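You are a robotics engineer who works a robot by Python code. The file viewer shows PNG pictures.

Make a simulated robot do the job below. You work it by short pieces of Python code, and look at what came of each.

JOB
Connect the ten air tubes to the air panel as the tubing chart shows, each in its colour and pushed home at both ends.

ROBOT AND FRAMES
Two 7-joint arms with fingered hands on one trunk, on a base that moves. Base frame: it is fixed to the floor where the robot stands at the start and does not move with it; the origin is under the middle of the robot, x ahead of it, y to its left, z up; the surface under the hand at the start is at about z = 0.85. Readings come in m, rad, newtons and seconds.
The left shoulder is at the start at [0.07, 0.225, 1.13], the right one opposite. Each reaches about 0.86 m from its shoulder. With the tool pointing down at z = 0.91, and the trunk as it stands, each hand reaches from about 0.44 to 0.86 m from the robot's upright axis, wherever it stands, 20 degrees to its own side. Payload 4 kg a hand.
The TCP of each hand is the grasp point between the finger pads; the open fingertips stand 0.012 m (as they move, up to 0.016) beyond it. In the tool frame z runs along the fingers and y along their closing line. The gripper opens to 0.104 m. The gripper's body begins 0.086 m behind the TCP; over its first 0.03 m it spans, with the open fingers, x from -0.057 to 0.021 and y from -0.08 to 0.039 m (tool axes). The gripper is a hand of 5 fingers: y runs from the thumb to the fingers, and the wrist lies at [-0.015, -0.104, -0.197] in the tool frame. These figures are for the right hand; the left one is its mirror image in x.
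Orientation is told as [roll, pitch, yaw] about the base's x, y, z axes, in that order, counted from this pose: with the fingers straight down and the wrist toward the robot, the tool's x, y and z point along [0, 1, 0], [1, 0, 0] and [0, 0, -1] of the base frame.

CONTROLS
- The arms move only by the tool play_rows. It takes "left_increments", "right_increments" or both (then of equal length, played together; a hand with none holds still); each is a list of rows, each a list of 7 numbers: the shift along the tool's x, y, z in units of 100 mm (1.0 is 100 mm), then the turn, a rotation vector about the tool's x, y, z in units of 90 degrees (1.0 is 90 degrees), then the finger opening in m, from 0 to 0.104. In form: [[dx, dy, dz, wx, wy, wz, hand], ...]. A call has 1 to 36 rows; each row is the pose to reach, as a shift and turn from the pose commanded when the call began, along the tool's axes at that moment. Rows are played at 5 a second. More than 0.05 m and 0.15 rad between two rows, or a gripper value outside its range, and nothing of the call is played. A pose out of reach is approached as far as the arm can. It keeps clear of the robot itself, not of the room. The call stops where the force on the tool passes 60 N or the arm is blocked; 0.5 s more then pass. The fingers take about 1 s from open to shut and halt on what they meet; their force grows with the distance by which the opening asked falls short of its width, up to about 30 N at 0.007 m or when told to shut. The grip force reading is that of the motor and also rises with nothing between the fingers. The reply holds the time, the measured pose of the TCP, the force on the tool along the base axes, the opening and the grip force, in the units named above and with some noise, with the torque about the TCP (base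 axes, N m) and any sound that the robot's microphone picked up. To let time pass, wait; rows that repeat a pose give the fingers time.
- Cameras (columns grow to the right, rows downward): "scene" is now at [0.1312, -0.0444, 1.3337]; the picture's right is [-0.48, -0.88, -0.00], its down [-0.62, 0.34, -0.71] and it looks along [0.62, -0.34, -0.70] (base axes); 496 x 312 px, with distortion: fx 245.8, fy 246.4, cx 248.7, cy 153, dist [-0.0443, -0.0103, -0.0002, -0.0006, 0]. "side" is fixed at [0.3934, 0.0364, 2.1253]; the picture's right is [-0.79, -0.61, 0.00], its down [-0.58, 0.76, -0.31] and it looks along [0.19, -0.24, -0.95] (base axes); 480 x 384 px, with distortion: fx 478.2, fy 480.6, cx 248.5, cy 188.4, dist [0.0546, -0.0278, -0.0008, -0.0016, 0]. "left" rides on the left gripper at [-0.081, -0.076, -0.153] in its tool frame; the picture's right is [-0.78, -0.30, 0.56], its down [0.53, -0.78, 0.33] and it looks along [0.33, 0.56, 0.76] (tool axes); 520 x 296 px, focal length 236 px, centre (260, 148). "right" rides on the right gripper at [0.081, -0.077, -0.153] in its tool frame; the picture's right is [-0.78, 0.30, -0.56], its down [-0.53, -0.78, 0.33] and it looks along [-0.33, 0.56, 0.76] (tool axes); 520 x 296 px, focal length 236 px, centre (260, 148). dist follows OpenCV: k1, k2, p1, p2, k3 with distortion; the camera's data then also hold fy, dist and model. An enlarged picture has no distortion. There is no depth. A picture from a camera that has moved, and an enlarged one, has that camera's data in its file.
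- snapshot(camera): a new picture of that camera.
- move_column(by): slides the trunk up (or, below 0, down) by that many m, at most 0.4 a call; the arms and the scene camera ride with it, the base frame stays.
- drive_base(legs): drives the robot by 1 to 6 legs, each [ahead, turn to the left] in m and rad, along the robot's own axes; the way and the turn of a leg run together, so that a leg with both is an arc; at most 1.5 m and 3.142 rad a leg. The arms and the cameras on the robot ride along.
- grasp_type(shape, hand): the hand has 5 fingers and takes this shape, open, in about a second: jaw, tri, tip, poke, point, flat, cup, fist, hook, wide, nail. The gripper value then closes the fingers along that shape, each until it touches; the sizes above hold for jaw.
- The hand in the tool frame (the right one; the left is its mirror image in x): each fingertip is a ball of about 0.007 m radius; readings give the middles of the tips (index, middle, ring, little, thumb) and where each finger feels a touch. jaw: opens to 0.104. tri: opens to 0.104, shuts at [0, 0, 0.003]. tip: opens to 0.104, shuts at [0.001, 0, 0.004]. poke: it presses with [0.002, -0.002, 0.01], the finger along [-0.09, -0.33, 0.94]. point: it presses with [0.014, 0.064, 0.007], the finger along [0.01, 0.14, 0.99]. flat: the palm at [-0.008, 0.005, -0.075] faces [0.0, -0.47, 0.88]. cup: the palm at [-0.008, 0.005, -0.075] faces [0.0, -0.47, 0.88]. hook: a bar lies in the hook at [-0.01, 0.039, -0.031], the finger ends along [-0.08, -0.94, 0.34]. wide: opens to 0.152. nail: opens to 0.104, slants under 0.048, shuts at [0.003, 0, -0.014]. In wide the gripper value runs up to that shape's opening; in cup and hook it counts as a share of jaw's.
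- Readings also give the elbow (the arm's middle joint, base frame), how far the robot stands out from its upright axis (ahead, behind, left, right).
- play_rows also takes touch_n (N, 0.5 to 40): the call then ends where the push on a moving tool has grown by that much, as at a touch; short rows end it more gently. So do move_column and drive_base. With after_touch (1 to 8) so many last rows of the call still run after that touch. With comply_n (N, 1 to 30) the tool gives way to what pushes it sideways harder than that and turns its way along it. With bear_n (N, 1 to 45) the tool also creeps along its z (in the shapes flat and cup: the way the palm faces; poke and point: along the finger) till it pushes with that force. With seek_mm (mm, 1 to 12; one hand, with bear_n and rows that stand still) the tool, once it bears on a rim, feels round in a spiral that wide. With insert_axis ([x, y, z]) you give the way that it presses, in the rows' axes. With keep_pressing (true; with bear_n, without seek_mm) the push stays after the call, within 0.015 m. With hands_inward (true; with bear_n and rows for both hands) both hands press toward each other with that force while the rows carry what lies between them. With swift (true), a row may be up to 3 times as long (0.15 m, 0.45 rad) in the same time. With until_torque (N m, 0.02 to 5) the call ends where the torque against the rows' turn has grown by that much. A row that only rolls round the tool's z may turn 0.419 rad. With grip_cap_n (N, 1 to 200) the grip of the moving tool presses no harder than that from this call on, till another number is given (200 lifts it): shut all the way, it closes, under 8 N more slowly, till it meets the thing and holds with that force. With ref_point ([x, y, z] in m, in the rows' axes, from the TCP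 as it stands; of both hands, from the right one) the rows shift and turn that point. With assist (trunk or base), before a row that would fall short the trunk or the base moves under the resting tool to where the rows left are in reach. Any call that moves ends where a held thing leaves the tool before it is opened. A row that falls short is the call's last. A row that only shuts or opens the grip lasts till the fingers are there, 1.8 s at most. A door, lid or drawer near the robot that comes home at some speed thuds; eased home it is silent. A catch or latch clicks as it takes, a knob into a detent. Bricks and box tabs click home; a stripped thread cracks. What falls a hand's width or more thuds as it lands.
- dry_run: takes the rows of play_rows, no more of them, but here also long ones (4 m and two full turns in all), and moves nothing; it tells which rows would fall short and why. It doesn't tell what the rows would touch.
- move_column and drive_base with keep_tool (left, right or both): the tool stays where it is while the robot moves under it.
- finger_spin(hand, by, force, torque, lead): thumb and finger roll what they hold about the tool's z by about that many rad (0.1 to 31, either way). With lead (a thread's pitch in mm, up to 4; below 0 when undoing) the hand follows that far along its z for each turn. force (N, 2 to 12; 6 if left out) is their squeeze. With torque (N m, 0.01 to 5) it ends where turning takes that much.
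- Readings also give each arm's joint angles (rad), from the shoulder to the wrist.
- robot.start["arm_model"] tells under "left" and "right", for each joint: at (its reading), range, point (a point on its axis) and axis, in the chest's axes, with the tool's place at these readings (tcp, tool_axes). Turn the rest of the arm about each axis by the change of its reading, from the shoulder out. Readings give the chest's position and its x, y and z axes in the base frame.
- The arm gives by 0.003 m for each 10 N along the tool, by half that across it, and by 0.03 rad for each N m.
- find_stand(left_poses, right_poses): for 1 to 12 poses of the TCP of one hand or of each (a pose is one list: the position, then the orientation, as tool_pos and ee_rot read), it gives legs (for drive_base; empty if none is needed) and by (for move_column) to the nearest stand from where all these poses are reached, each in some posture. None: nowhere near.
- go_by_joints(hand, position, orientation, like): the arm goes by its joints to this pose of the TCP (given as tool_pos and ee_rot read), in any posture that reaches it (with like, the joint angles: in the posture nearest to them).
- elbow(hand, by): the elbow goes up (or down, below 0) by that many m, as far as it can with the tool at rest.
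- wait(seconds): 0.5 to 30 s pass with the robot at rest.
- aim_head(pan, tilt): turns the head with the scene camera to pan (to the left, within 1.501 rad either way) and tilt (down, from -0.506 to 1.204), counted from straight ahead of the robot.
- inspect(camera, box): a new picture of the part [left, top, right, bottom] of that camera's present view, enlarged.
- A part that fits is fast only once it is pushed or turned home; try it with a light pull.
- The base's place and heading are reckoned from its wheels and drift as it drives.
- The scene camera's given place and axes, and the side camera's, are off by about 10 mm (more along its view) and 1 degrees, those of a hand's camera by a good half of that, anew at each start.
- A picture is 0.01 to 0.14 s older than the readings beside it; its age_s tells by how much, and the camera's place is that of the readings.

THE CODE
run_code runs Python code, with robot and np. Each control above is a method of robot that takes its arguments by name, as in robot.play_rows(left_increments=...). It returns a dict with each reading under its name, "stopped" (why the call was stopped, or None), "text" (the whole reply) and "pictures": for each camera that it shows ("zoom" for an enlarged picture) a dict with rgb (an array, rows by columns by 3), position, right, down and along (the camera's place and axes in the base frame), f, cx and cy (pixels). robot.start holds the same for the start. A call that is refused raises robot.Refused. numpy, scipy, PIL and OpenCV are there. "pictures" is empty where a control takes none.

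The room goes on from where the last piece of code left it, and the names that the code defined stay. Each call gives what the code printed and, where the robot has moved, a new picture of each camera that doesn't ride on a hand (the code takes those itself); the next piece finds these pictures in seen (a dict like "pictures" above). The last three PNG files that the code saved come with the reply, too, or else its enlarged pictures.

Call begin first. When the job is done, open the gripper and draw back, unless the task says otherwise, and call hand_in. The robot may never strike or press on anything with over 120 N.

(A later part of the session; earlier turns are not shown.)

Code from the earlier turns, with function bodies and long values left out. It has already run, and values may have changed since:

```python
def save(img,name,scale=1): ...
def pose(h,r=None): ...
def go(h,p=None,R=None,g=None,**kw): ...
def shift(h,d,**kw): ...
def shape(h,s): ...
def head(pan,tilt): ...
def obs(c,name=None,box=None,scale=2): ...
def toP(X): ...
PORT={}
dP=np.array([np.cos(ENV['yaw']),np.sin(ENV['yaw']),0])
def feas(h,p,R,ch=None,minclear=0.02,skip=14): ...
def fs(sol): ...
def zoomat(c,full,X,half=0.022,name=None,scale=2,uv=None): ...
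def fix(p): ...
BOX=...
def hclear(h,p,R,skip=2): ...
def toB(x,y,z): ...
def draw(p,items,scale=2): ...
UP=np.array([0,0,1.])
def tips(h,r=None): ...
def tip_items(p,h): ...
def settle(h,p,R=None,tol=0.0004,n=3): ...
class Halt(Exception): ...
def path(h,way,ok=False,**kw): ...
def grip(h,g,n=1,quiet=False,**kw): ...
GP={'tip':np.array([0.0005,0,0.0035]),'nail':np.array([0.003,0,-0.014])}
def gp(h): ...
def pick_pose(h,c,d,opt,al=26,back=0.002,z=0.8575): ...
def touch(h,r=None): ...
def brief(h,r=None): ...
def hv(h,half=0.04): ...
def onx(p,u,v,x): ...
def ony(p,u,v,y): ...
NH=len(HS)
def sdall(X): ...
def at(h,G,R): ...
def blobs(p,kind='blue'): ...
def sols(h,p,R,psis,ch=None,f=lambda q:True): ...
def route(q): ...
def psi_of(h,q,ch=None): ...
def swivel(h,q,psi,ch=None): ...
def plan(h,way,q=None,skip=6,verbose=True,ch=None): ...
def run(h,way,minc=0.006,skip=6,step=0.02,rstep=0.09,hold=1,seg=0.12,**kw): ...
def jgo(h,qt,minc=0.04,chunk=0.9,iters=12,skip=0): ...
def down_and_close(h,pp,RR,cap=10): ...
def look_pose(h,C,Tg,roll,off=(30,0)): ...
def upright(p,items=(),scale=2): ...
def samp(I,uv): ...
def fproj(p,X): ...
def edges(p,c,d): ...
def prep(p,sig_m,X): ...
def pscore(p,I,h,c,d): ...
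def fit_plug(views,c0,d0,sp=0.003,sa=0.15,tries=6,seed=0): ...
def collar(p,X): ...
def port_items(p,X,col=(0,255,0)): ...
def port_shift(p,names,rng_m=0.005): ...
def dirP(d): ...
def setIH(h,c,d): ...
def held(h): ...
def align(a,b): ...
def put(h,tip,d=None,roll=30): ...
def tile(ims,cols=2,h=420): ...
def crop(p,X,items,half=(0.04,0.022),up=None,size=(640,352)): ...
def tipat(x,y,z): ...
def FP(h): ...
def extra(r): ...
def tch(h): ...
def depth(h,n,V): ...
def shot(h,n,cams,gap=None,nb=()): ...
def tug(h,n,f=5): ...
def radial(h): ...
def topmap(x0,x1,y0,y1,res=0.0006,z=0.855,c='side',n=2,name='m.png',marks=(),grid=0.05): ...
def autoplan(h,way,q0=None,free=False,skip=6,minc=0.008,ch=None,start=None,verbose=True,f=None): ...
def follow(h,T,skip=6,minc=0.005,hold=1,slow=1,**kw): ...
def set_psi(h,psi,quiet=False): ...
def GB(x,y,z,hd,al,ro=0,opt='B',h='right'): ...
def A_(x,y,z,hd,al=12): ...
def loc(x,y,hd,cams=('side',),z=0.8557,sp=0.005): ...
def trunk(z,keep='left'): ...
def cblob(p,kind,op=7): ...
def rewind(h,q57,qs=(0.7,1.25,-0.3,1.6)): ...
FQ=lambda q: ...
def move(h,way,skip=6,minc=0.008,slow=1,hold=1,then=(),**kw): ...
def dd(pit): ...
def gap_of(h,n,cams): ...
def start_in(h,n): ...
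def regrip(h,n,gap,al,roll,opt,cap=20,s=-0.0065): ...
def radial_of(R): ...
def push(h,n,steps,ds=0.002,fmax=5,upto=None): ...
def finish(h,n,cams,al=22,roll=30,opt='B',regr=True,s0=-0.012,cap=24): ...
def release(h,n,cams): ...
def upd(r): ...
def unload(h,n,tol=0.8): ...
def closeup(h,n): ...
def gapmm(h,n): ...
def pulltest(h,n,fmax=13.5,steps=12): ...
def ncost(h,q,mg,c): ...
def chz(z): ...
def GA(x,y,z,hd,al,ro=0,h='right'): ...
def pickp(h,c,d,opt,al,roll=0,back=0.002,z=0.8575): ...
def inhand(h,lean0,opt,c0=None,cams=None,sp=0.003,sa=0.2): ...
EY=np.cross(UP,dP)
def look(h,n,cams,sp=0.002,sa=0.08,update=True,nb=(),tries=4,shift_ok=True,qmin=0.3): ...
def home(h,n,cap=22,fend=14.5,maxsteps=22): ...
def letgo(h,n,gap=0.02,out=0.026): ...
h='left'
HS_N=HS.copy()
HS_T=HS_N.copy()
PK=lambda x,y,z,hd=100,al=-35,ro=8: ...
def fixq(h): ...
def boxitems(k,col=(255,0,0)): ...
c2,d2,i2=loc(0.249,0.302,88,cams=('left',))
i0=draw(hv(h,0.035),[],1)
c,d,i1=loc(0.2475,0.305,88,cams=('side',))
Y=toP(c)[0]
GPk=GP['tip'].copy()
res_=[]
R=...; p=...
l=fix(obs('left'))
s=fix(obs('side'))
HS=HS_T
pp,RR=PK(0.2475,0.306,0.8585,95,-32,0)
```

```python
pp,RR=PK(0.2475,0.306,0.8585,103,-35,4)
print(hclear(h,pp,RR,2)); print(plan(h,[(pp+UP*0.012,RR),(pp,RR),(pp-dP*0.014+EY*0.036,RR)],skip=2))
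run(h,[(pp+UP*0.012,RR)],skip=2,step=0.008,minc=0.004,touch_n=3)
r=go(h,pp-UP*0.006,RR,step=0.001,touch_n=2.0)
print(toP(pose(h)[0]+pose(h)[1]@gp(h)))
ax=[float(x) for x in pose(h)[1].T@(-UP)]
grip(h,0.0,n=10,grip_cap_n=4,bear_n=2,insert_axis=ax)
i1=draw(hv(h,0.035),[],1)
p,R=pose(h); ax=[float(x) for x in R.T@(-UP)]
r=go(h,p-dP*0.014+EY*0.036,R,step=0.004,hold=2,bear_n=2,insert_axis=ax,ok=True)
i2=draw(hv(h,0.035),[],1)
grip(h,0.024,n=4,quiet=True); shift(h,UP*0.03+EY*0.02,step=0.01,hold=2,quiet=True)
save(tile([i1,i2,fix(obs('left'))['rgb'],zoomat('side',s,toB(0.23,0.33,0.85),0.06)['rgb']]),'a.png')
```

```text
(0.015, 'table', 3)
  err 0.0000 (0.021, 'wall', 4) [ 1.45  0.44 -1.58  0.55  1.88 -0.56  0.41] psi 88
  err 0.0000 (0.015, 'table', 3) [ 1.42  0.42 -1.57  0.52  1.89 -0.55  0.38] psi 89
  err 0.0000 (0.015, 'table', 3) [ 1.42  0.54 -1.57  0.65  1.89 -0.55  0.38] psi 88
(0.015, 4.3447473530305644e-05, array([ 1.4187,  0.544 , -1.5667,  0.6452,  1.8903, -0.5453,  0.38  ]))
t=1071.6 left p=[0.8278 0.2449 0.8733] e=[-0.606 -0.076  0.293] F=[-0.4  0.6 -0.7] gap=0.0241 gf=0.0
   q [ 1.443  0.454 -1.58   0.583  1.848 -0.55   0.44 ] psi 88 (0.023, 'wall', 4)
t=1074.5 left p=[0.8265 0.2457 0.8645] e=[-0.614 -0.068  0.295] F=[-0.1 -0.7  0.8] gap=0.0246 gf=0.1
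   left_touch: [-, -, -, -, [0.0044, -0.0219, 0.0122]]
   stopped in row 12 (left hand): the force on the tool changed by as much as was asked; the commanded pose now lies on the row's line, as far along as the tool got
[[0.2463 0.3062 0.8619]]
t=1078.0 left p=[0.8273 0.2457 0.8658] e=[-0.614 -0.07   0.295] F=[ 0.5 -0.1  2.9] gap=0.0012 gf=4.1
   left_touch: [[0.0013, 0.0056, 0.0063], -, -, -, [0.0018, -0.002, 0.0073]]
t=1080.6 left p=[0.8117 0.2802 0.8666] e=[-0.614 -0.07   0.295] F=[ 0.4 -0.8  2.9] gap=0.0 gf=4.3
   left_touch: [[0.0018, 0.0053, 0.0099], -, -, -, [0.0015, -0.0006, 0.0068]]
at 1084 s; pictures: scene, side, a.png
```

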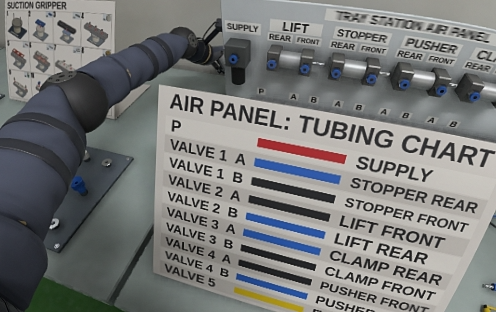

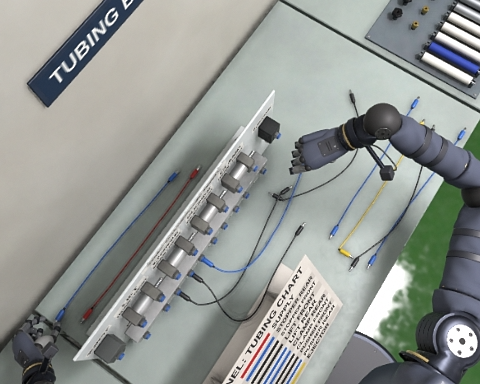

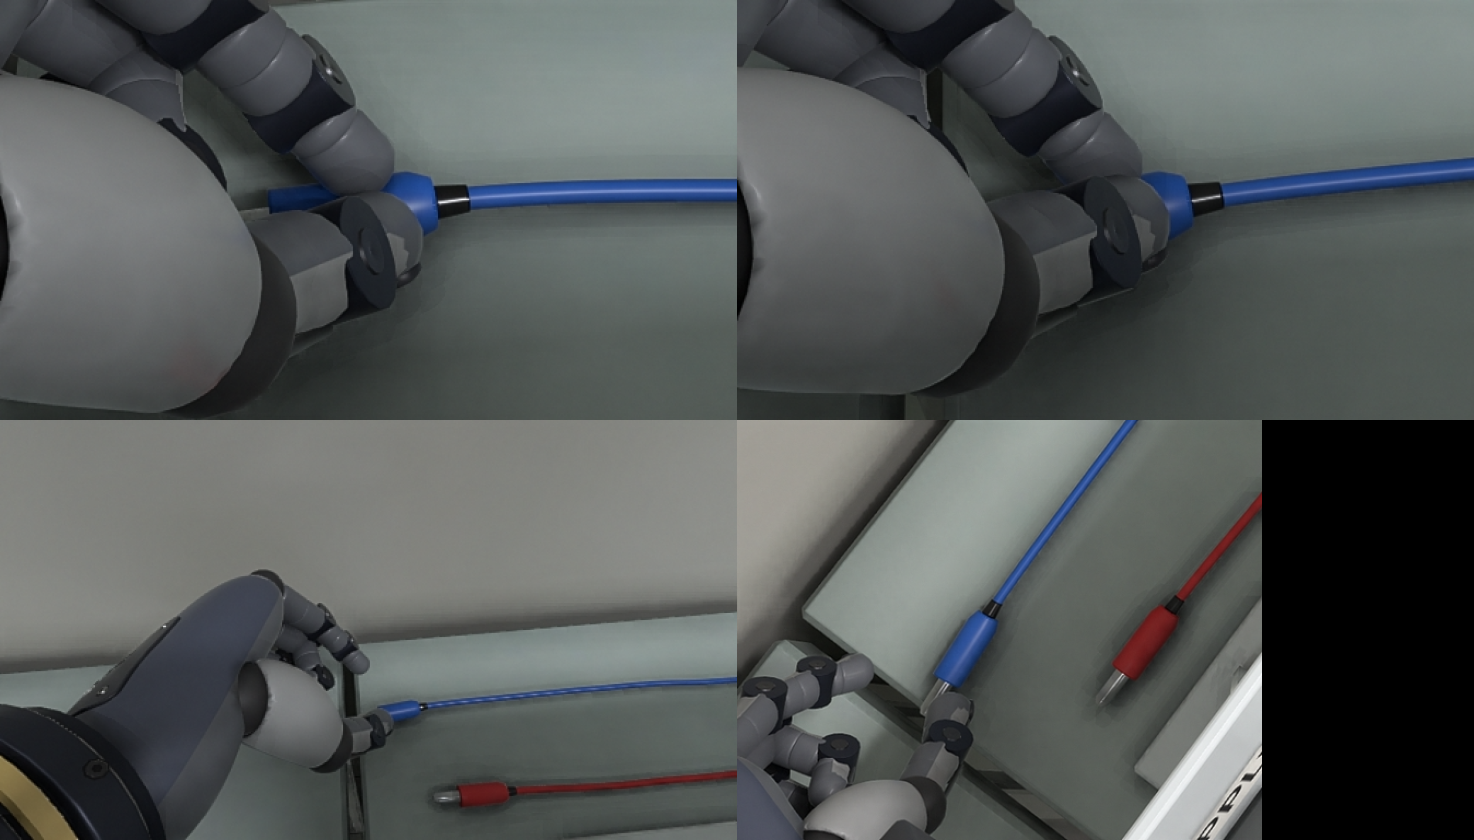

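```python
move(h,[PK(0.17,0.43,0.95,100,-30,4)],skip=0,slow=1.5)
shape(h,'nail'); grip(h,0.022,n=5,quiet=True); HS=HS_N
c,d,i1=loc(0.233,0.343,95,cams=('side',)); c2,d2,i2=loc(0.233,0.343,95,cams=('left',)); Y=toP(c)[0]
res_=[]
for hd in (95,100,105,110):
    for al in (-20,-24,-28,-32):
      for ro in (0,3,6):
        p,R=GA(Y[0],Y[1]-0.003,0.8578,hd,al,ro,'left'); H=HS.copy(); H[:,0]*=-1; H[[0,2,4],1]+=0.005; S=toP(p+H[:,:3]@R.T); wall=0.30-(S[:,0]+H[:,3]).max(); tab=(S[2:,2]-H[2:,3]).min()-0.85
        hc=hclear(h,p,R,15)
        if hc[0]<0.004 or tab<-0.0005: continue
        S=[s for s in feas(h,p,R,None,0.01,NH) if 30<=s[0]<=135 and FQ(s[1]) and s[1][5]<0.2]
        if S:
            b=max(S,key=lambda s:min(s[3][0],0.03)*10+min(s[2],0.4)); res_.append((round(float(wall),4),round(float(tab),4),hd,al,ro,hc,int(b[0]),b[1].round(2),b[3]))
for r_ in res_: print(r_)
save(tile(i1+i2),'a.png')
```

```text
plan 5 rows cost 0.4 min margin 0.30 min arm clear 0.071 psi [91, 90, 90, 90, 90] 
     q0 [ 1.46  0.59 -1.51  0.67  1.85 -0.62  0.38] q1 [ 1.6   0.88 -1.58  1.02  1.77 -0.74  0.46]
t=1085.3 left p=[0.744  0.3651 0.9533] e=[-0.527 -0.069  0.243] F=[-0.5  0.1  0.7] gap=0.024 gf=0.0
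   q [ 1.58  0.88 -1.54  1.02  1.76 -0.75  0.46] psi 91 (0.063, 'plate', 22)
   plug at [0.2349 0.3418 0.8557] heading 95.9 score 0.74
   plug at [0.2377 0.3379 0.8557] heading 95.7 score 0.65
(0.0082, 0.0016, 95, -20, 6, (0.013, 'gusset', 22), 75, array([ 1.49,  0.41, -1.83,  0.5 ,  2.  , -0.57,  0.2 ]), (0.025, 'chart', 36))
(0.0083, 0.0014, 95, -24, 6, (0.016, 'gusset', 22), 90, array([ 1.42,  0.42, -1.54,  0.46,  1.86, -0.62,  0.14]), (0.026, 'chart', 36))
(0.0084, 0.0013, 95, -28, 6, (0.022, 'gusset', 22), 75, array([ 1.46,  0.41, -1.81,  0.42,  2.3 , -0.58, -0.02]), (0.024, 'chart', 36))
(0.0084, 0.001, 95, -32, 6, (0.029, 'table', 15), 75, array([ 1.44,  0.4 , -1.81,  0.36,  2.46, -0.6 , -0.13]), (0.02, 'chart', 36))
(0.0078, 0.0036, 100, -20, 3, (0.025, 'gusset', 22), 75, array([ 1.5 ,  0.39, -1.83,  0.48,  1.89, -0.62,  0.38]), (0.02, 'chart', 36))
(0.0093, 0.0016, 100, -20, 6, (0.015, 'gusset', 22), 60, array([ 1.58,  0.41, -2.11,  0.6 ,  2.08, -0.47,  0.43]), (0.021, 'plate', 25))
(0.0081, 0.0034, 100, -24, 3, (0.025, 'gusset', 22), 90, array([ 1.43,  0.41, -1.54,  0.48,  1.72, -0.65,  0.34]), (0.024, 'chart', 36))
(0.0095, 0.0014, 100, -24, 6, (0.015, 'gusset', 22), 60, array([ 1.57,  0.42, -2.11,  0.59,  2.23, -0.44,  0.32]), (0.031, 'plate', 25))
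(0.0084, 0.0032, 100, -28, 3, (0.027, 'gusset', 22), 75, array([ 1.48,  0.42, -1.82,  0.47,  2.13, -0.58,  0.23]), (0.026, 'chart', 36))
(0.0098, 0.0013, 100, -28, 6, (0.018, 'gusset', 22), 60, array([ 1.55,  0.44, -2.11,  0.57,  2.4 , -0.43,  0.19]), (0.035, 'chart', 36))
(0.0086, 0.003, 100, -32, 3, (0.028, 'table', 15), 75, array([ 1.46,  0.42, -1.81,  0.44,  2.27, -0.57,  0.13]), (0.027, 'chart', 36))
(0.01, 0.001, 100, -32, 6, (0.024, 'gusset', 22), 75, array([ 1.46,  0.47, -1.82,  0.55,  2.22, -0.48,  0.17]), (0.04, 'chart', 36))
(0.008, 0.0037, 105, -20, 0, (0.031, 'plate', 21), 75, array([ 1.51,  0.36, -1.83,  0.45,  1.82, -0.68,  0.51]), (0.011, 'chart', 36))
(0.0093, 0.0036, 105, -20, 3, (0.024, 'plate', 21), 90, array([ 1.44,  0.42, -1.55,  0.57,  1.45, -0.68,  0.64]), (0.013, 'plate', 25))
(0.0084, 0.0037, 105, -24, 0, (0.036, 'gusset', 22), 75, array([ 1.5 ,  0.38, -1.83,  0.47,  1.9 , -0.64,  0.48]), (0.019, 'chart', 36))
(0.0097, 0.0034, 105, -24, 3, (0.026, 'gusset', 22), 75, array([ 1.5 ,  0.44, -1.83,  0.58,  1.79, -0.56,  0.59]), (0.023, 'plate', 24))
(0.0111, 0.0014, 105, -24, 6, (0.017, 'gusset', 22), 60, array([ 1.59,  0.44, -2.12,  0.67,  1.96, -0.41,  0.65]), (0.02, 'plate', 24))
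(0.0089, 0.0036, 105, -28, 0, (0.033, 'table', 15), 75, array([ 1.49,  0.41, -1.82,  0.48,  2.  , -0.6 ,  0.44]), (0.025, 'chart', 36))
(0.0101, 0.0032, 105, -28, 3, (0.026, 'gusset', 22), 60, array([ 1.57,  0.43, -2.11,  0.59,  2.22, -0.45,  0.45]), (0.032, 'plate', 24))
(0.0115, 0.0013, 105, -28, 6, (0.016, 'gusset', 22), 60, array([ 1.58,  0.46, -2.12,  0.67,  2.11, -0.37,  0.54]), (0.03, 'plate', 24))
(0.0093, 0.0035, 105, -32, 0, (0.027, 'table', 15), 75, array([ 1.48,  0.43, -1.82,  0.49,  2.11, -0.57,  0.37]), (0.029, 'chart', 36))
(0.0105, 0.003, 105, -32, 3, (0.028, 'gusset', 22), 60, array([ 1.55,  0.44, -2.11,  0.59,  2.37, -0.43,  0.34]), (0.037, 'chart', 36))
(0.0118, 0.001, 105, -32, 6, (0.019, 'gusset', 22), 60, array([ 1.56,  0.47, -2.12,  0.66,  2.3 , -0.34,  0.39]), (0.039, 'plate', 24))
(0.0104, 0.0037, 110, -24, 0, (0.026, 'plate', 21), 90, array([ 1.44,  0.42, -1.55,  0.56,  1.46, -0.7 ,  0.74]), (0.015, 'plate', 25))
(0.0117, 0.0034, 110, -24, 3, (0.019, 'plate', 21), 90, array([ 1.42,  0.46, -1.55,  0.65,  1.36, -0.65,  0.84]), (0.012, 'plate', 24))
(0.011, 0.0036, 110, -28, 0, (0.032, 'plate', 21), 75, array([ 1.5 ,  0.44, -1.83,  0.59,  1.79, -0.57,  0.71]), (0.024, 'plate', 24))
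(0.0122, 0.0032, 110, -28, 3, (0.025, 'plate', 21), 75, array([ 1.5 ,  0.48, -1.83,  0.67,  1.66, -0.51,  0.82]), (0.021, 'plate', 24))
(0.0136, 0.0013, 110, -28, 6, (0.017, 'gusset', 22), 75, array([ 1.5 ,  0.51, -1.84,  0.74,  1.53, -0.46,  0.94]), (0.019, 'plate', 24))
(0.0116, 0.0035, 110, -32, 0, (0.027, 'table', 15), 60, array([ 1.57,  0.44, -2.11,  0.61,  2.19, -0.45,  0.6 ]), (0.032, 'plate', 24))
(0.0127, 0.003, 110, -32, 3, (0.026, 'gusset', 22), 60, array([ 1.58,  0.46, -2.12,  0.68,  2.07, -0.37,  0.69]), (0.03, 'plate', 24))
(0.014, 0.001, 110, -32, 6, (0.016, 'gusset', 22), 90, array([ 1.38,  0.54, -1.54,  0.75,  1.39, -0.5 ,  0.87]), (0.029, 'plate', 24))
at 1089 s; pictures: scene, side, a.png
```

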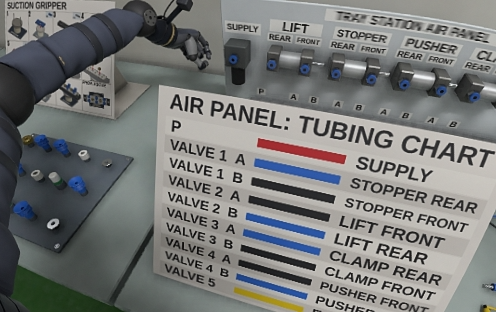

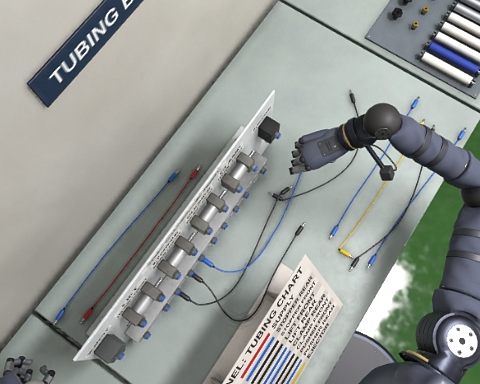

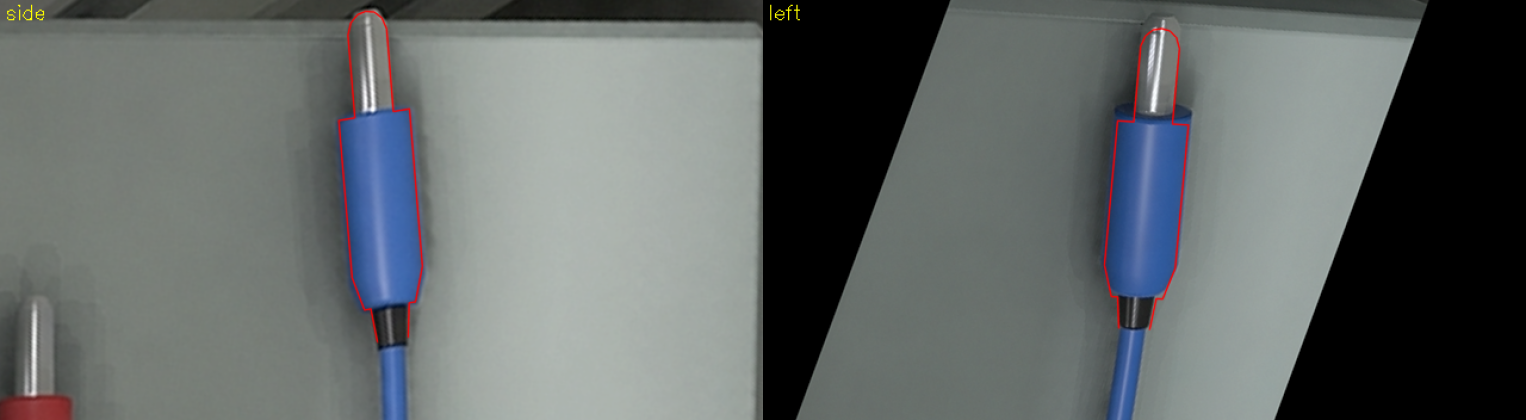

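```python
pp,RR=PK(0.2360,0.3385,0.8578,100,-24,3)
move(h,[(pp+UP*0.05+EY*0.02-dP*0.01,RR),(pp+UP*0.022,RR)],skip=2,slow=1.5,then=[(pp,RR)],minc=0.002)
ims=down_and_close(h,pp,RR,cap=8)
save(tile(ims+[fix(obs('left'))['rgb']]),'a.png')
```

```text
plan 8 rows cost 3.0 min margin 0.30 min arm clear 0.021 psi [91, 90, 82, 82, 82, 82, 82, 82] 
     q0 [ 1.58  0.88 -1.54  1.02  1.76 -0.75  0.46] q1 [ 1.46  0.4  -1.68  0.46  1.87 -0.63  0.31]
t=1090.5 left p=[0.8178 0.272  0.8684] e=[-0.416 -0.051  0.246] F=[ 0.1 -1.6  0.4] gap=0.0233 gf=0.1
   q [ 1.46  0.43 -1.56  0.53  1.69 -0.68  0.4 ] psi 90 (0.013, 'wall', 4)
t=1091.1 left p=[0.8164 0.2746 0.8634] e=[-0.416 -0.051  0.246] F=[ 0.6 -0.2  0. ] gap=0.0233 gf=0.1
   q [ 1.452  0.431 -1.55   0.522  1.693 -0.677  0.391] psi 90 (0.03, 'chart', 36)
t=1094.0 left p=[0.8169 0.2732 0.8452] e=[-0.425 -0.048  0.236] F=[-0.8 -0.7  1.8] gap=0.0226 gf=0.2
   left_touch: [-, -, -, -, [0.0027, -0.0203, -0.0074]]
   stopped in row 8 (left hand): the force on the tool changed by as much as was asked; the commanded pose now lies on the row's line, as far along as the tool got
   grip point [0.8142 0.2752 0.8593] wanted [0.8149 0.275  0.8578]
t=1097.8 left p=[0.8169 0.2731 0.8436] e=[-0.416 -0.052  0.238] F=[-0.7  0.2  2. ] gap=0.006 gf=6.0
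   left_touch: [[-0.0031, 0.0045, -0.0132], -, -, -, [-0.0014, -0.0083, -0.0129]]
t=1100.5 left p=[0.8191 0.2738 0.8594] e=[-0.416 -0.052  0.238] F=[ 0.6 -0.2 -0.4] gap=0.0062 gf=3.9
   left_touch: [[-0.0028, 0.0036, -0.0131], -, -, -, [-0.0021, -0.007, -0.0129]]
at 1101 s; pictures: scene, side, a.png
```

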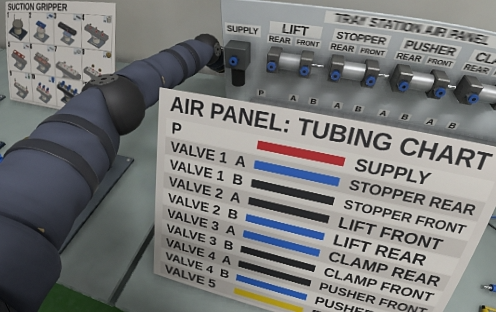

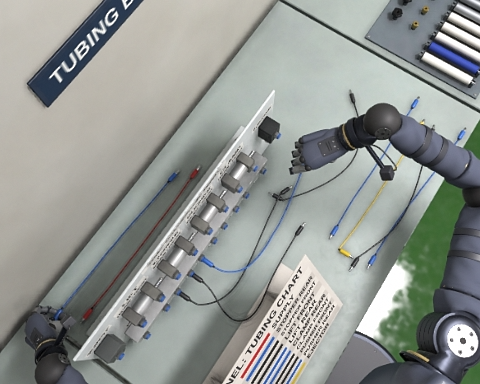

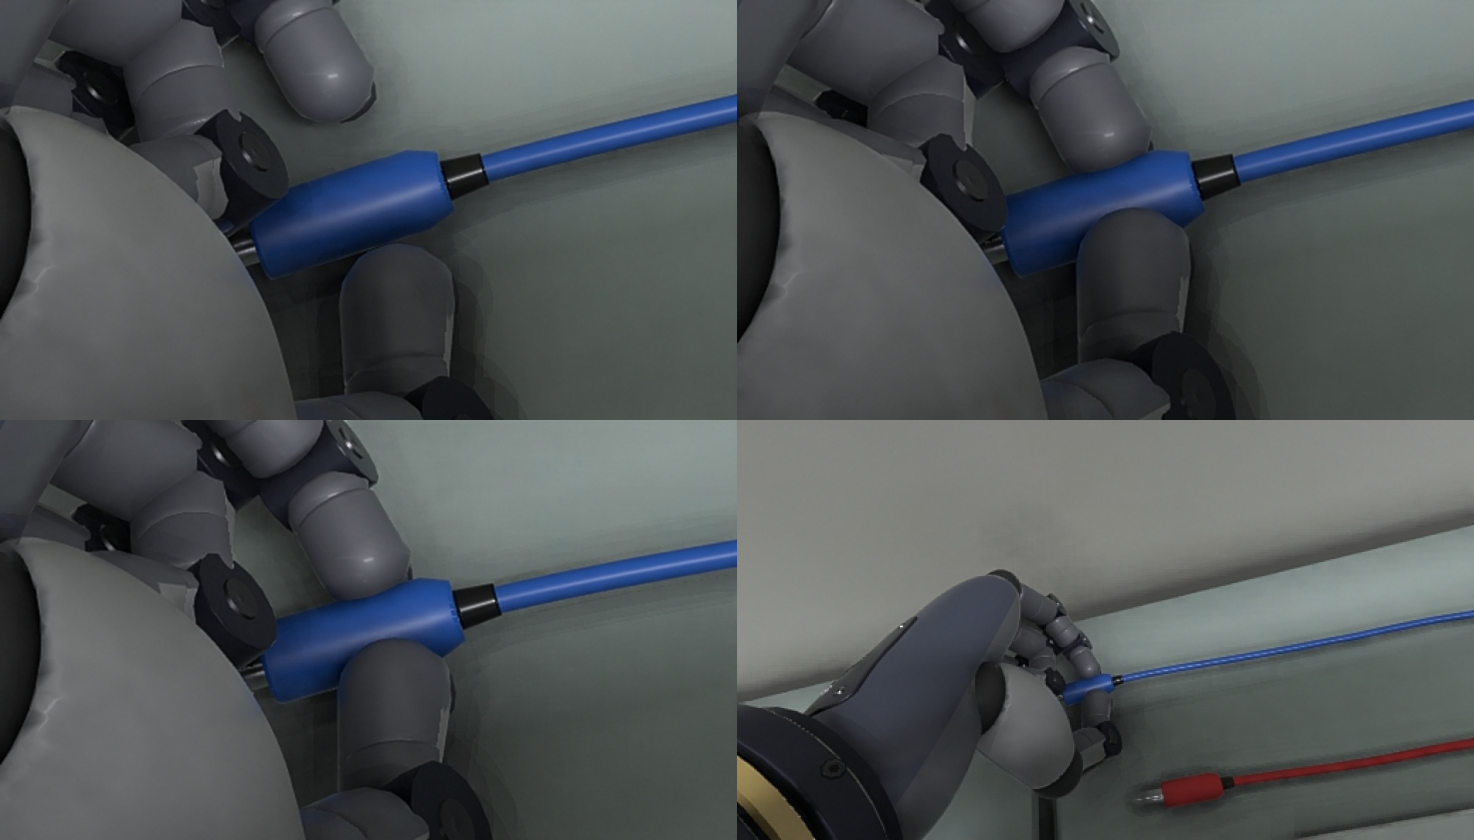

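```python
LA=lambda x,y,z,hd,al,ro=0: GA(x,y,z,hd,al,ro,'left')
UPW=[LA(0.230,0.37,0.95,100,-20,8),LA(0.225,0.40,1.07,95,-8,18)]
move(h,UPW,skip=2,slow=1.5,minc=0.003)
trunk(1.43,'right'); fixq('right')
brief(h)
head(0.45,0.75)
save(tile([fix(obs('left'))['rgb'],obs('scene')['rgb']],h=560),'a.png')
```

```text
plan 9 rows cost 2.0 min margin 0.30 min arm clear 0.026 psi [91, 90, 82, 82, 82, 82, 82, 82, 82] 
     q0 [ 1.44  0.42 -1.52  0.49  1.69 -0.68  0.35] q1 [ 1.84  0.64 -1.78  0.88  1.46 -0.75  0.53]
t=1102.8 left p=[0.8035 0.3372 1.0566] e=[-0.137 -0.318  0.158] F=[-0.2  0.8  0.2] gap=0.0063 gf=3.8
   left_touch: [[-0.0041, 0.0041, -0.0124], -, -, -, [-0.0036, -0.0068, -0.0134]]
   q [ 1.78  0.66 -1.64  0.91  1.35 -0.8   0.55] psi 89 (0.03, 'plate', 22)
   trunk 1.4305 None (0.032, 'wall', 4) (0.085, 'uports', 12)
t=1108.3 left p=[0.8031 0.3385 1.3845] e=[-0.142 -0.317  0.162] F=[-0.6  0.3  0.2] gap=0.0063 gf=3.5
   left_touch: [[-0.0024, 0.0039, -0.0106], -, -, -, [-0.0022, -0.0082, -0.0105]]
at 1109 s; pictures: scene, side, a.png
```

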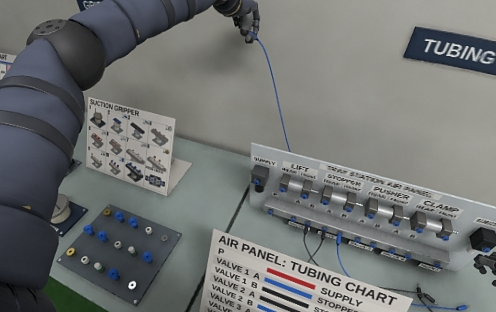

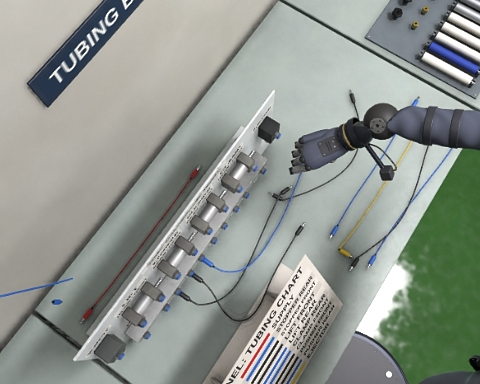

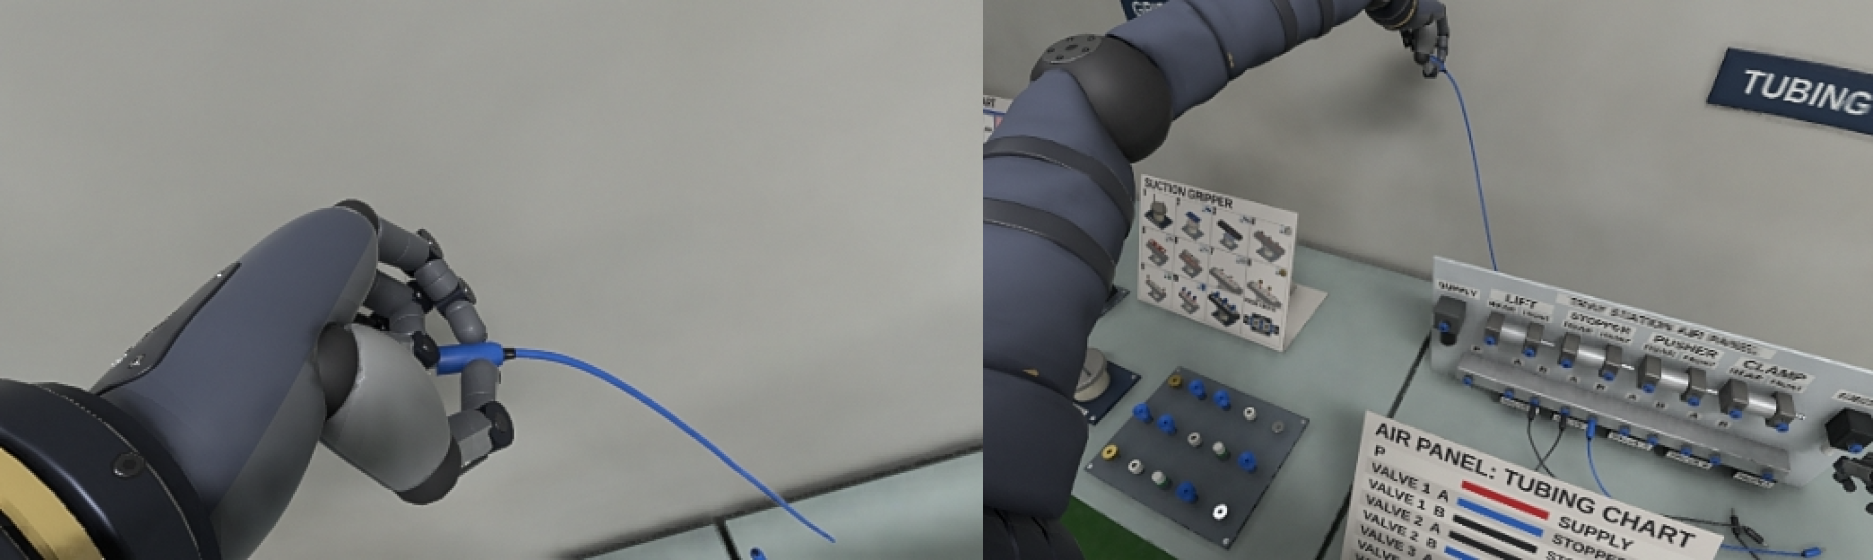

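```python
OUTW=[LA(0.19,0.50,1.39,90,0,18),LA(0.05,0.54,1.39,60,20,15),LA(-0.045,0.63,1.39,20,30,15)]
LAY=[LA(-0.045,0.61,1.32,20,30,15),LA(-0.05,0.50,1.25,10,25,15),LA(-0.055,0.39,1.12,10,18,15),LA(-0.056,0.31,0.98,5,15,10),LA(-0.05,0.275,0.89,0,15,0)]
RG=[LA(-0.048,0.275,0.86,0,15,0),LA(-0.05,0.275,0.862,0,30,0),LA(-0.055,0.21,0.91,0,30,10),LA(-0.045,0.174,0.931,0,30,18),LA(-0.022,0.174,0.931,0,30,18)]
BOX['strut_']=None; del BOX['strut_']
for z in (1.43,1.3):
    print(z,[fs(feas(h,*w,chz(z),0.01,NH)) for w in RG],[hclear(h,*w,2) for w in RG])
T=autoplan(h,OUTW+LAY+RG,skip=2,f=FQ,minc=0.001)
```

```text
1.43 ['N[ -60, 150]#7 P[ -60, 150]#10', 'N[  45, 150]#7 P[  45, 150]#8 ', 'N[  45, 120]#5 P[  45, 120]#6 ', 'N[  45,  60]#2 P[  45,  90]#4 ', 'N[  45, 105]#3 P[  45, 105]#5 '] [(0.005, 'lports', 15), (0.007, 'table', 2), (0.034, 'lports', 14), (0.014, 'plug1B', 2), (0.008, 'plug1B', 2)]
1.3 ['N[  60, 150]#7 P[ -45, 150]#9 ', 'N[  60, 150]#7 P[  75, 150]#6 ', 'N[  60, 135]#6 P[  60, 135]#6 ', 'N[  60, 135]#5 P[  60, 135]#6 ', 'N[  60, 135]#5 P[  60, 135]#6 '] [(0.005, 'lports', 15), (0.007, 'table', 2), (0.034, 'lports', 14), (0.014, 'plug1B', 2), (0.008, 'plug1B', 2)]
   plan 52 rows cost 17.9 min margin 0.28 min arm clear 0.010 psi [87, 90, 112, 120, 112, 97, 90, 82, 82, 90, 97] 
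     q0 [ 1.8   0.66 -1.67  0.91  1.37 -0.78  0.55] q1 [ 0.74  0.58 -1.39  1.17  2.58 -0.31 -2.31]
at 1109 s; pictures: none, as the robot has not moved
```

```python
move(h,OUTW,skip=2,then=LAY,slow=1.5,minc=0.002); upd(robot.wait(seconds=4))
a=fix(obs('scene')); upd(robot.wait(seconds=0.6)); b=fix(obs('scene'))
it=[(toB(-0.085,0.626,0.85),(255,0,0)),(toB(-0.085,0.626,0.89),(255,255,0))]
save(tile([draw(a,it),draw(b,it)],h=560),'a.png')
```

```text
plan 41 rows cost 6.9 min margin 0.30 min arm clear 0.065 psi [87, 82, 112, 120, 120, 112, 105, 90, 82, 82, 82] 
     q0 [ 1.8   0.66 -1.67  0.91  1.37 -0.78  0.55] q1 [ 0.89  0.67 -1.61  1.13  2.08 -0.49 -1.67]
t=1123.4 left p=[0.5249 0.5472 1.3807] e=[ 0.524 -0.259 -1.155] F=[ 0.8  1.1 -1.4] gap=0.0063 gf=3.2
   left_touch: [[-0.0026, 0.004, -0.0105], -, -, -, [-0.003, -0.0069, -0.0104]]
   q [ 0.85  1.44 -0.37  1.28  2.13 -1.33 -1.46] psi 116 (0.249, 'stand2', 3)
at 1128 s; pictures: scene, side, a.png
```

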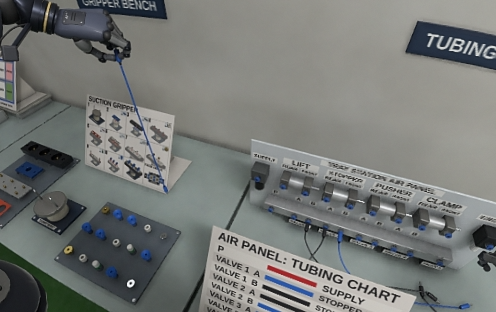

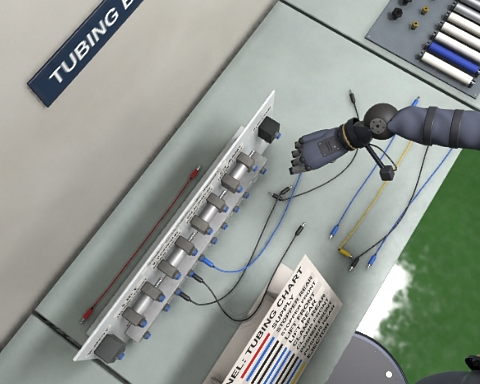

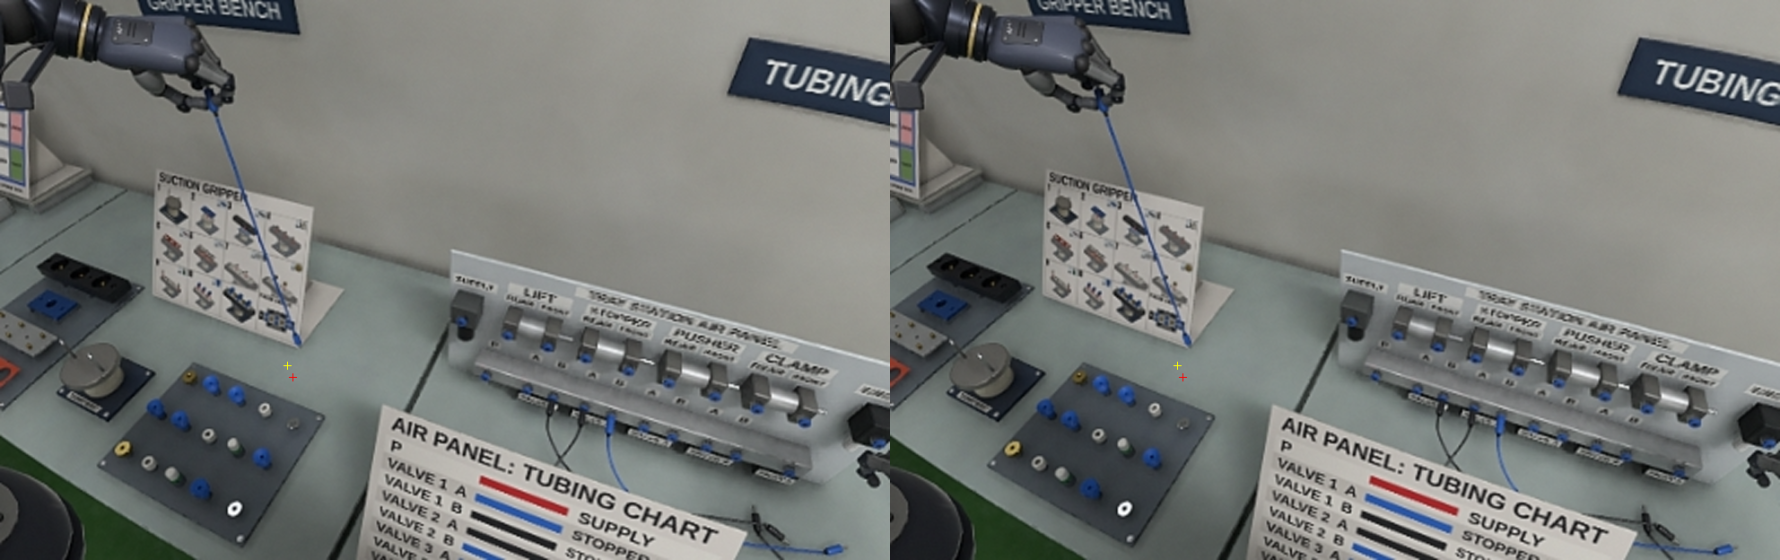

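```python
LAY=[LA(-0.08,0.62,1.385,20,30,15),LA(-0.08,0.60,1.32,20,30,15),LA(-0.075,0.50,1.24,10,22,15),LA(-0.065,0.39,1.12,10,15,15),LA(-0.058,0.31,0.98,5,12,10),LA(-0.052,0.28,0.895,0,12,0)]
move(h,LAY[:1],skip=2,then=LAY[1:],slow=3,minc=0.002); upd(robot.wait(seconds=2))
move(h,LAY[1:],skip=2,slow=1.5,minc=0.002)
head(0.15,0.95)
def place(h,pz,gap=0.024):
    r=go(h,*pz,step=0.003,touch_n=2.0); print('   grip point',toP(pose(h)[0]+pose(h)[1]@gp(h))[0])
    grip(h,gap,n=5,quiet=True); shift(h,UP*0.016,step=0.006,hold=2,quiet=True)
save(tile([fix(obs('left'))['rgb'],obs('scene')['rgb']],h=560),'a.png')
```

```text
plan 27 rows cost 5.1 min margin 0.57 min arm clear 0.073 psi [127, 127, 120, 112, 112, 105, 97, 90, 90, 90, 82, 82, 82, 82] 
     q0 [ 0.72  1.33 -0.08  1.28  1.95 -1.44 -1.39] q1 [ 0.93  0.7  -1.61  1.17  2.05 -0.56 -1.59]
t=1130.3 left p=[0.4899 0.5354 1.3774] e=[ 0.525 -0.256 -1.153] F=[-0.1  0.2 -0.5] gap=0.0063 gf=3.3
   left_touch: [[-0.002, 0.004, -0.0101], -, -, -, [-0.0033, -0.0076, -0.009]]
   q [ 0.22  1.35  0.41  1.44  1.99 -1.42 -1.34] psi 126 (0.254, 'stand2', 3)
   plan 25 rows cost 3.9 min margin 0.30 min arm clear 0.073 psi [126, 120, 112, 112, 105, 97, 90, 90, 90, 82, 82, 82, 82] 
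     q0 [ 0.22  1.35  0.41  1.44  1.99 -1.42 -1.34] q1 [ 0.93  0.7  -1.61  1.17  2.05 -0.56 -1.59]
t=1145.0 left p=[0.5356 0.1961 0.8816] e=[ 0.201  0.003 -1.505] F=[-0.7  0.  -0.3] gap=0.0053 gf=3.0
   left_touch: [[-0.0031, 0.0045, -0.0087], -, -, -, [-0.0024, -0.0067, -0.0105]]
   q [ 0.92  0.7  -1.59  1.18  2.02 -0.57 -1.57] psi 83 (0.007, 'lports', 14)
at 1146 s; pictures: scene, side, a.png
```

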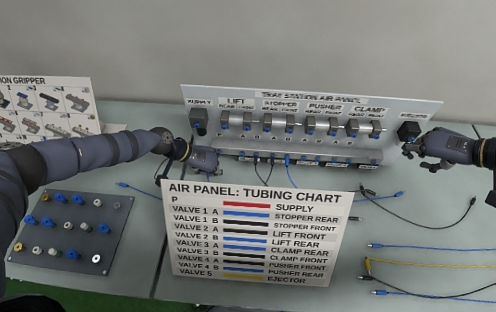

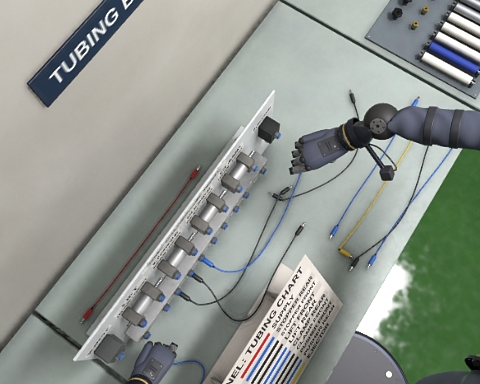

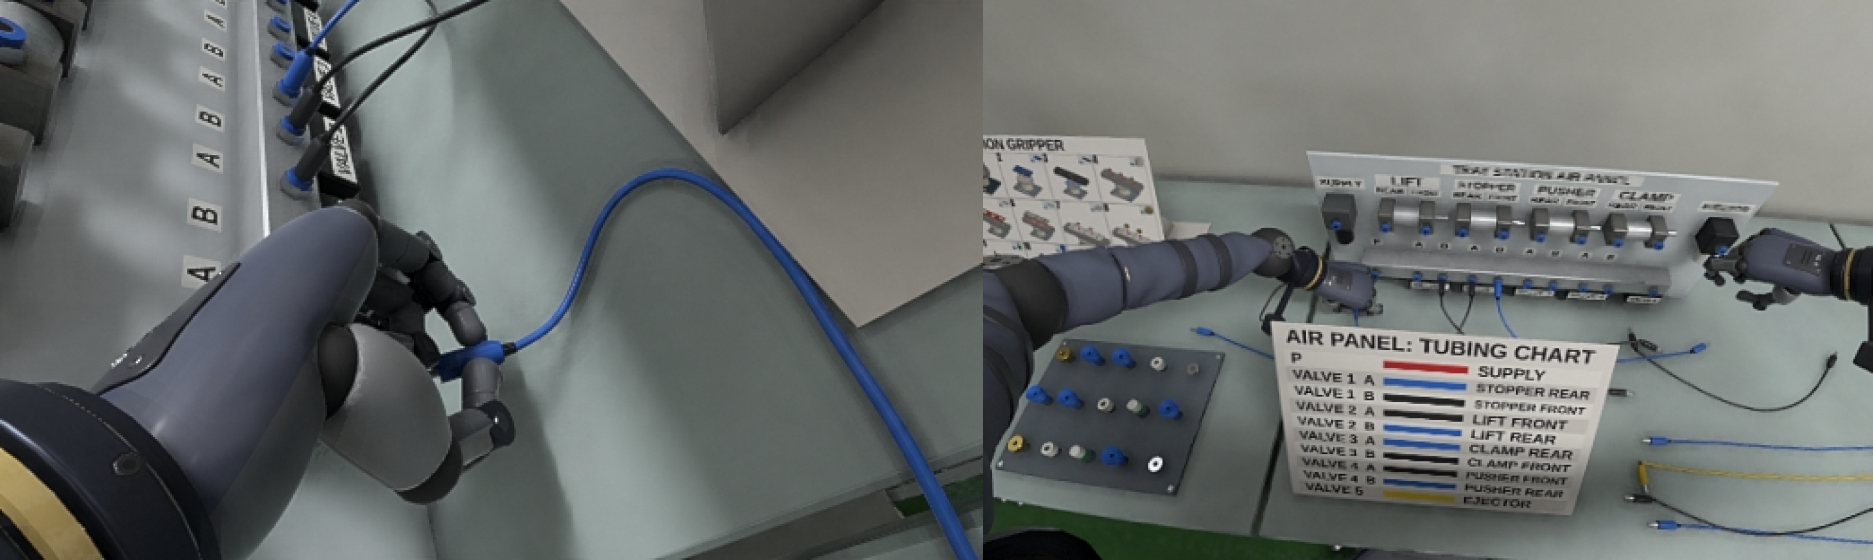

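```python
place(h,LA(-0.048,0.28,0.853,0,14,0))
trunk(1.32,'both'); fixq('right'); fixq('left')
OBS_R=look_pose('right',toB(-0.07,-0.28,1.09),PORT['1A']-dP*0.01,5)[:2]
move('right',[OBS_R],skip=0)
c,d,ims=loc(-0.046,0.28,0,cams=('left','right'),sp=0.006)
save(tile(ims+[fix(obs('right'))['rgb'],fix(obs('left'))['rgb']]),'a.png')
```

```text
t=1149.4 left p=[0.5433 0.1953 0.848 ] e=[ 0.236 -0.004 -1.505] F=[ 0.1 -0.4  0. ] gap=0.005 gf=4.9
   left_touch: [[-0.0028, 0.0045, -0.0114], -, -, -, [-0.002, -0.0067, -0.0098]]
   stopped in row 13 (left hand): the force on the tool changed by as much as was asked; the commanded pose now lies on the row's line, as far along as the tool got
   grip point [-0.0471  0.2791  0.8608]
   trunk 1.3214 None (0.003, 'lports', 14) (0.086, 'uports', 12)
   plan 29 rows cost 1.4 min margin 0.30 min arm clear 0.150 psi [85, 82, 82, 82, 82, 82, 82, 82, 82, 82, 82, 82, 82, 82, 82] 
     q0 [ 1.35  1.4  -1.51  1.75  2.08 -0.72 -1.13] q1 [ 1.01  1.17 -1.43  1.62  2.35 -1.05  1.59]
t=1162.0 right p=[ 0.4629 -0.2111  1.0276] e=[-1.554  1.489 -3.106] F=[ 0.2 -0.4 -0.4] gap=0.0203 gf=0.1
   q [ 1.3   1.17 -1.79  1.62  2.5  -0.98  1.51] psi 74 (0.051, 'uports', 22)
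   plug at [-0.0487  0.2703  0.8557] heading 16.6 score 0.31
at 1162 s; pictures: scene, side, a.png
```

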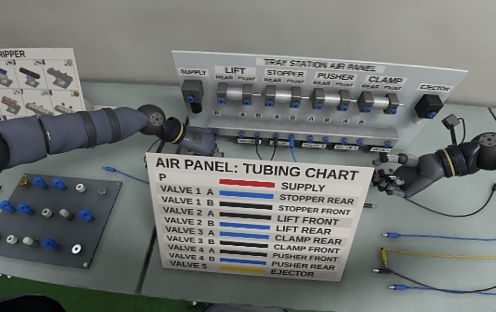

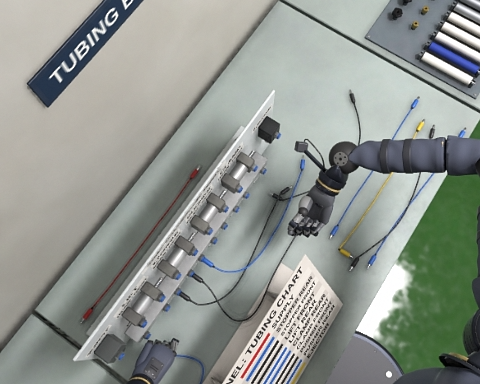

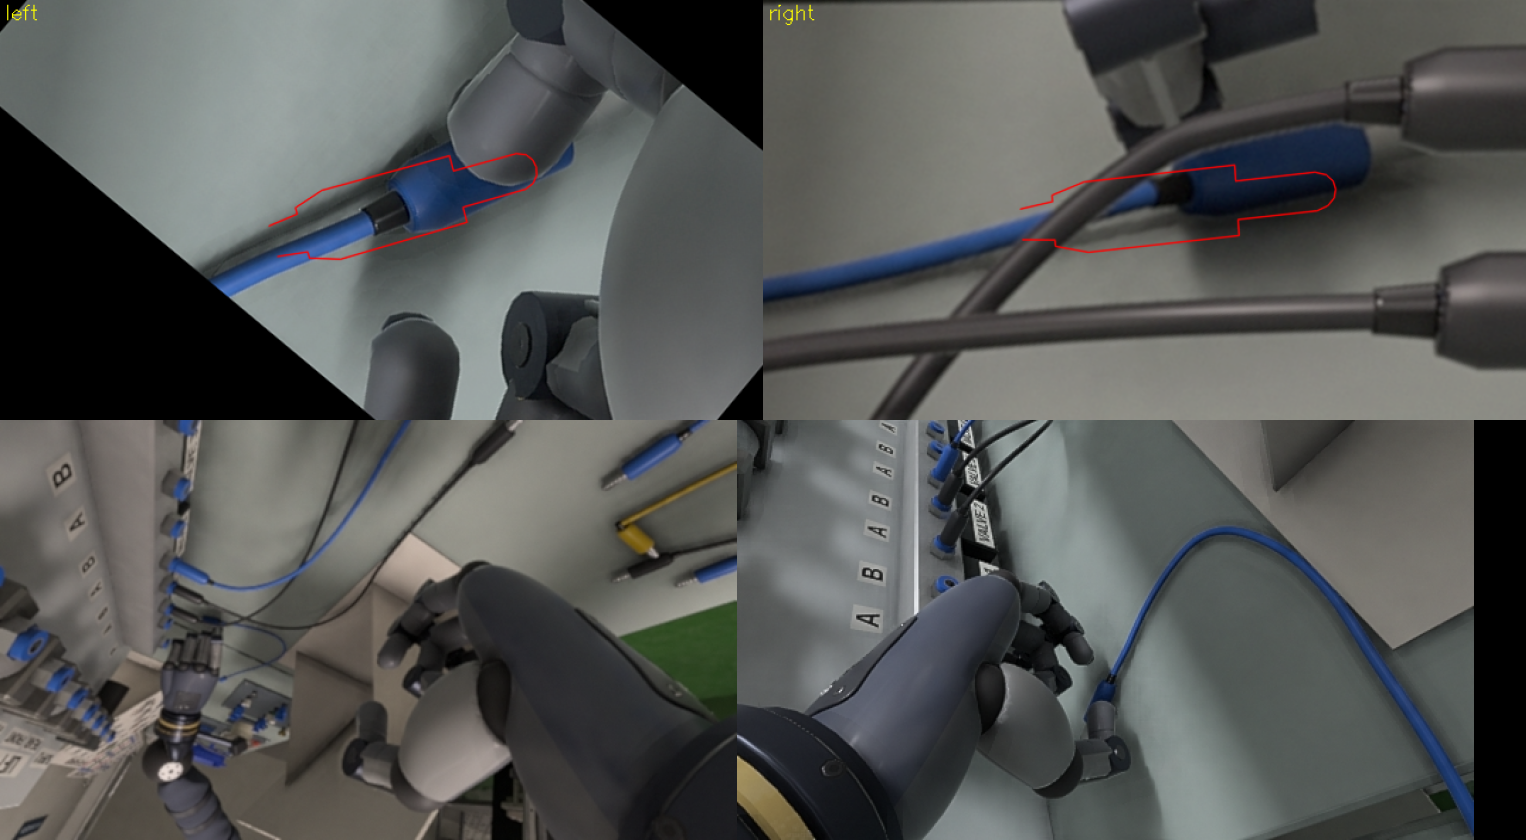

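```python
c,d,ims=loc(-0.028,0.277,22,cams=('left','right'),sp=0.003)
pp,RR=pickp(h,c,d,'A',30,0,0.008)
print(hclear(h,pp,RR,2),hclear(h,pp+UP*0.02,RR,2),fs(feas(h,pp,RR,None,0.01,NH)))
save(tile(ims),'a.png')
```

```text
plug at [-0.0303  0.2796  0.8557] heading 19.5 score 0.30
(0.003, 'table', 2) (0.002, 'lports', 14) N[  60, 135]#6 P[ 105, 135]#3
at 1162 s; pictures: a.png
```

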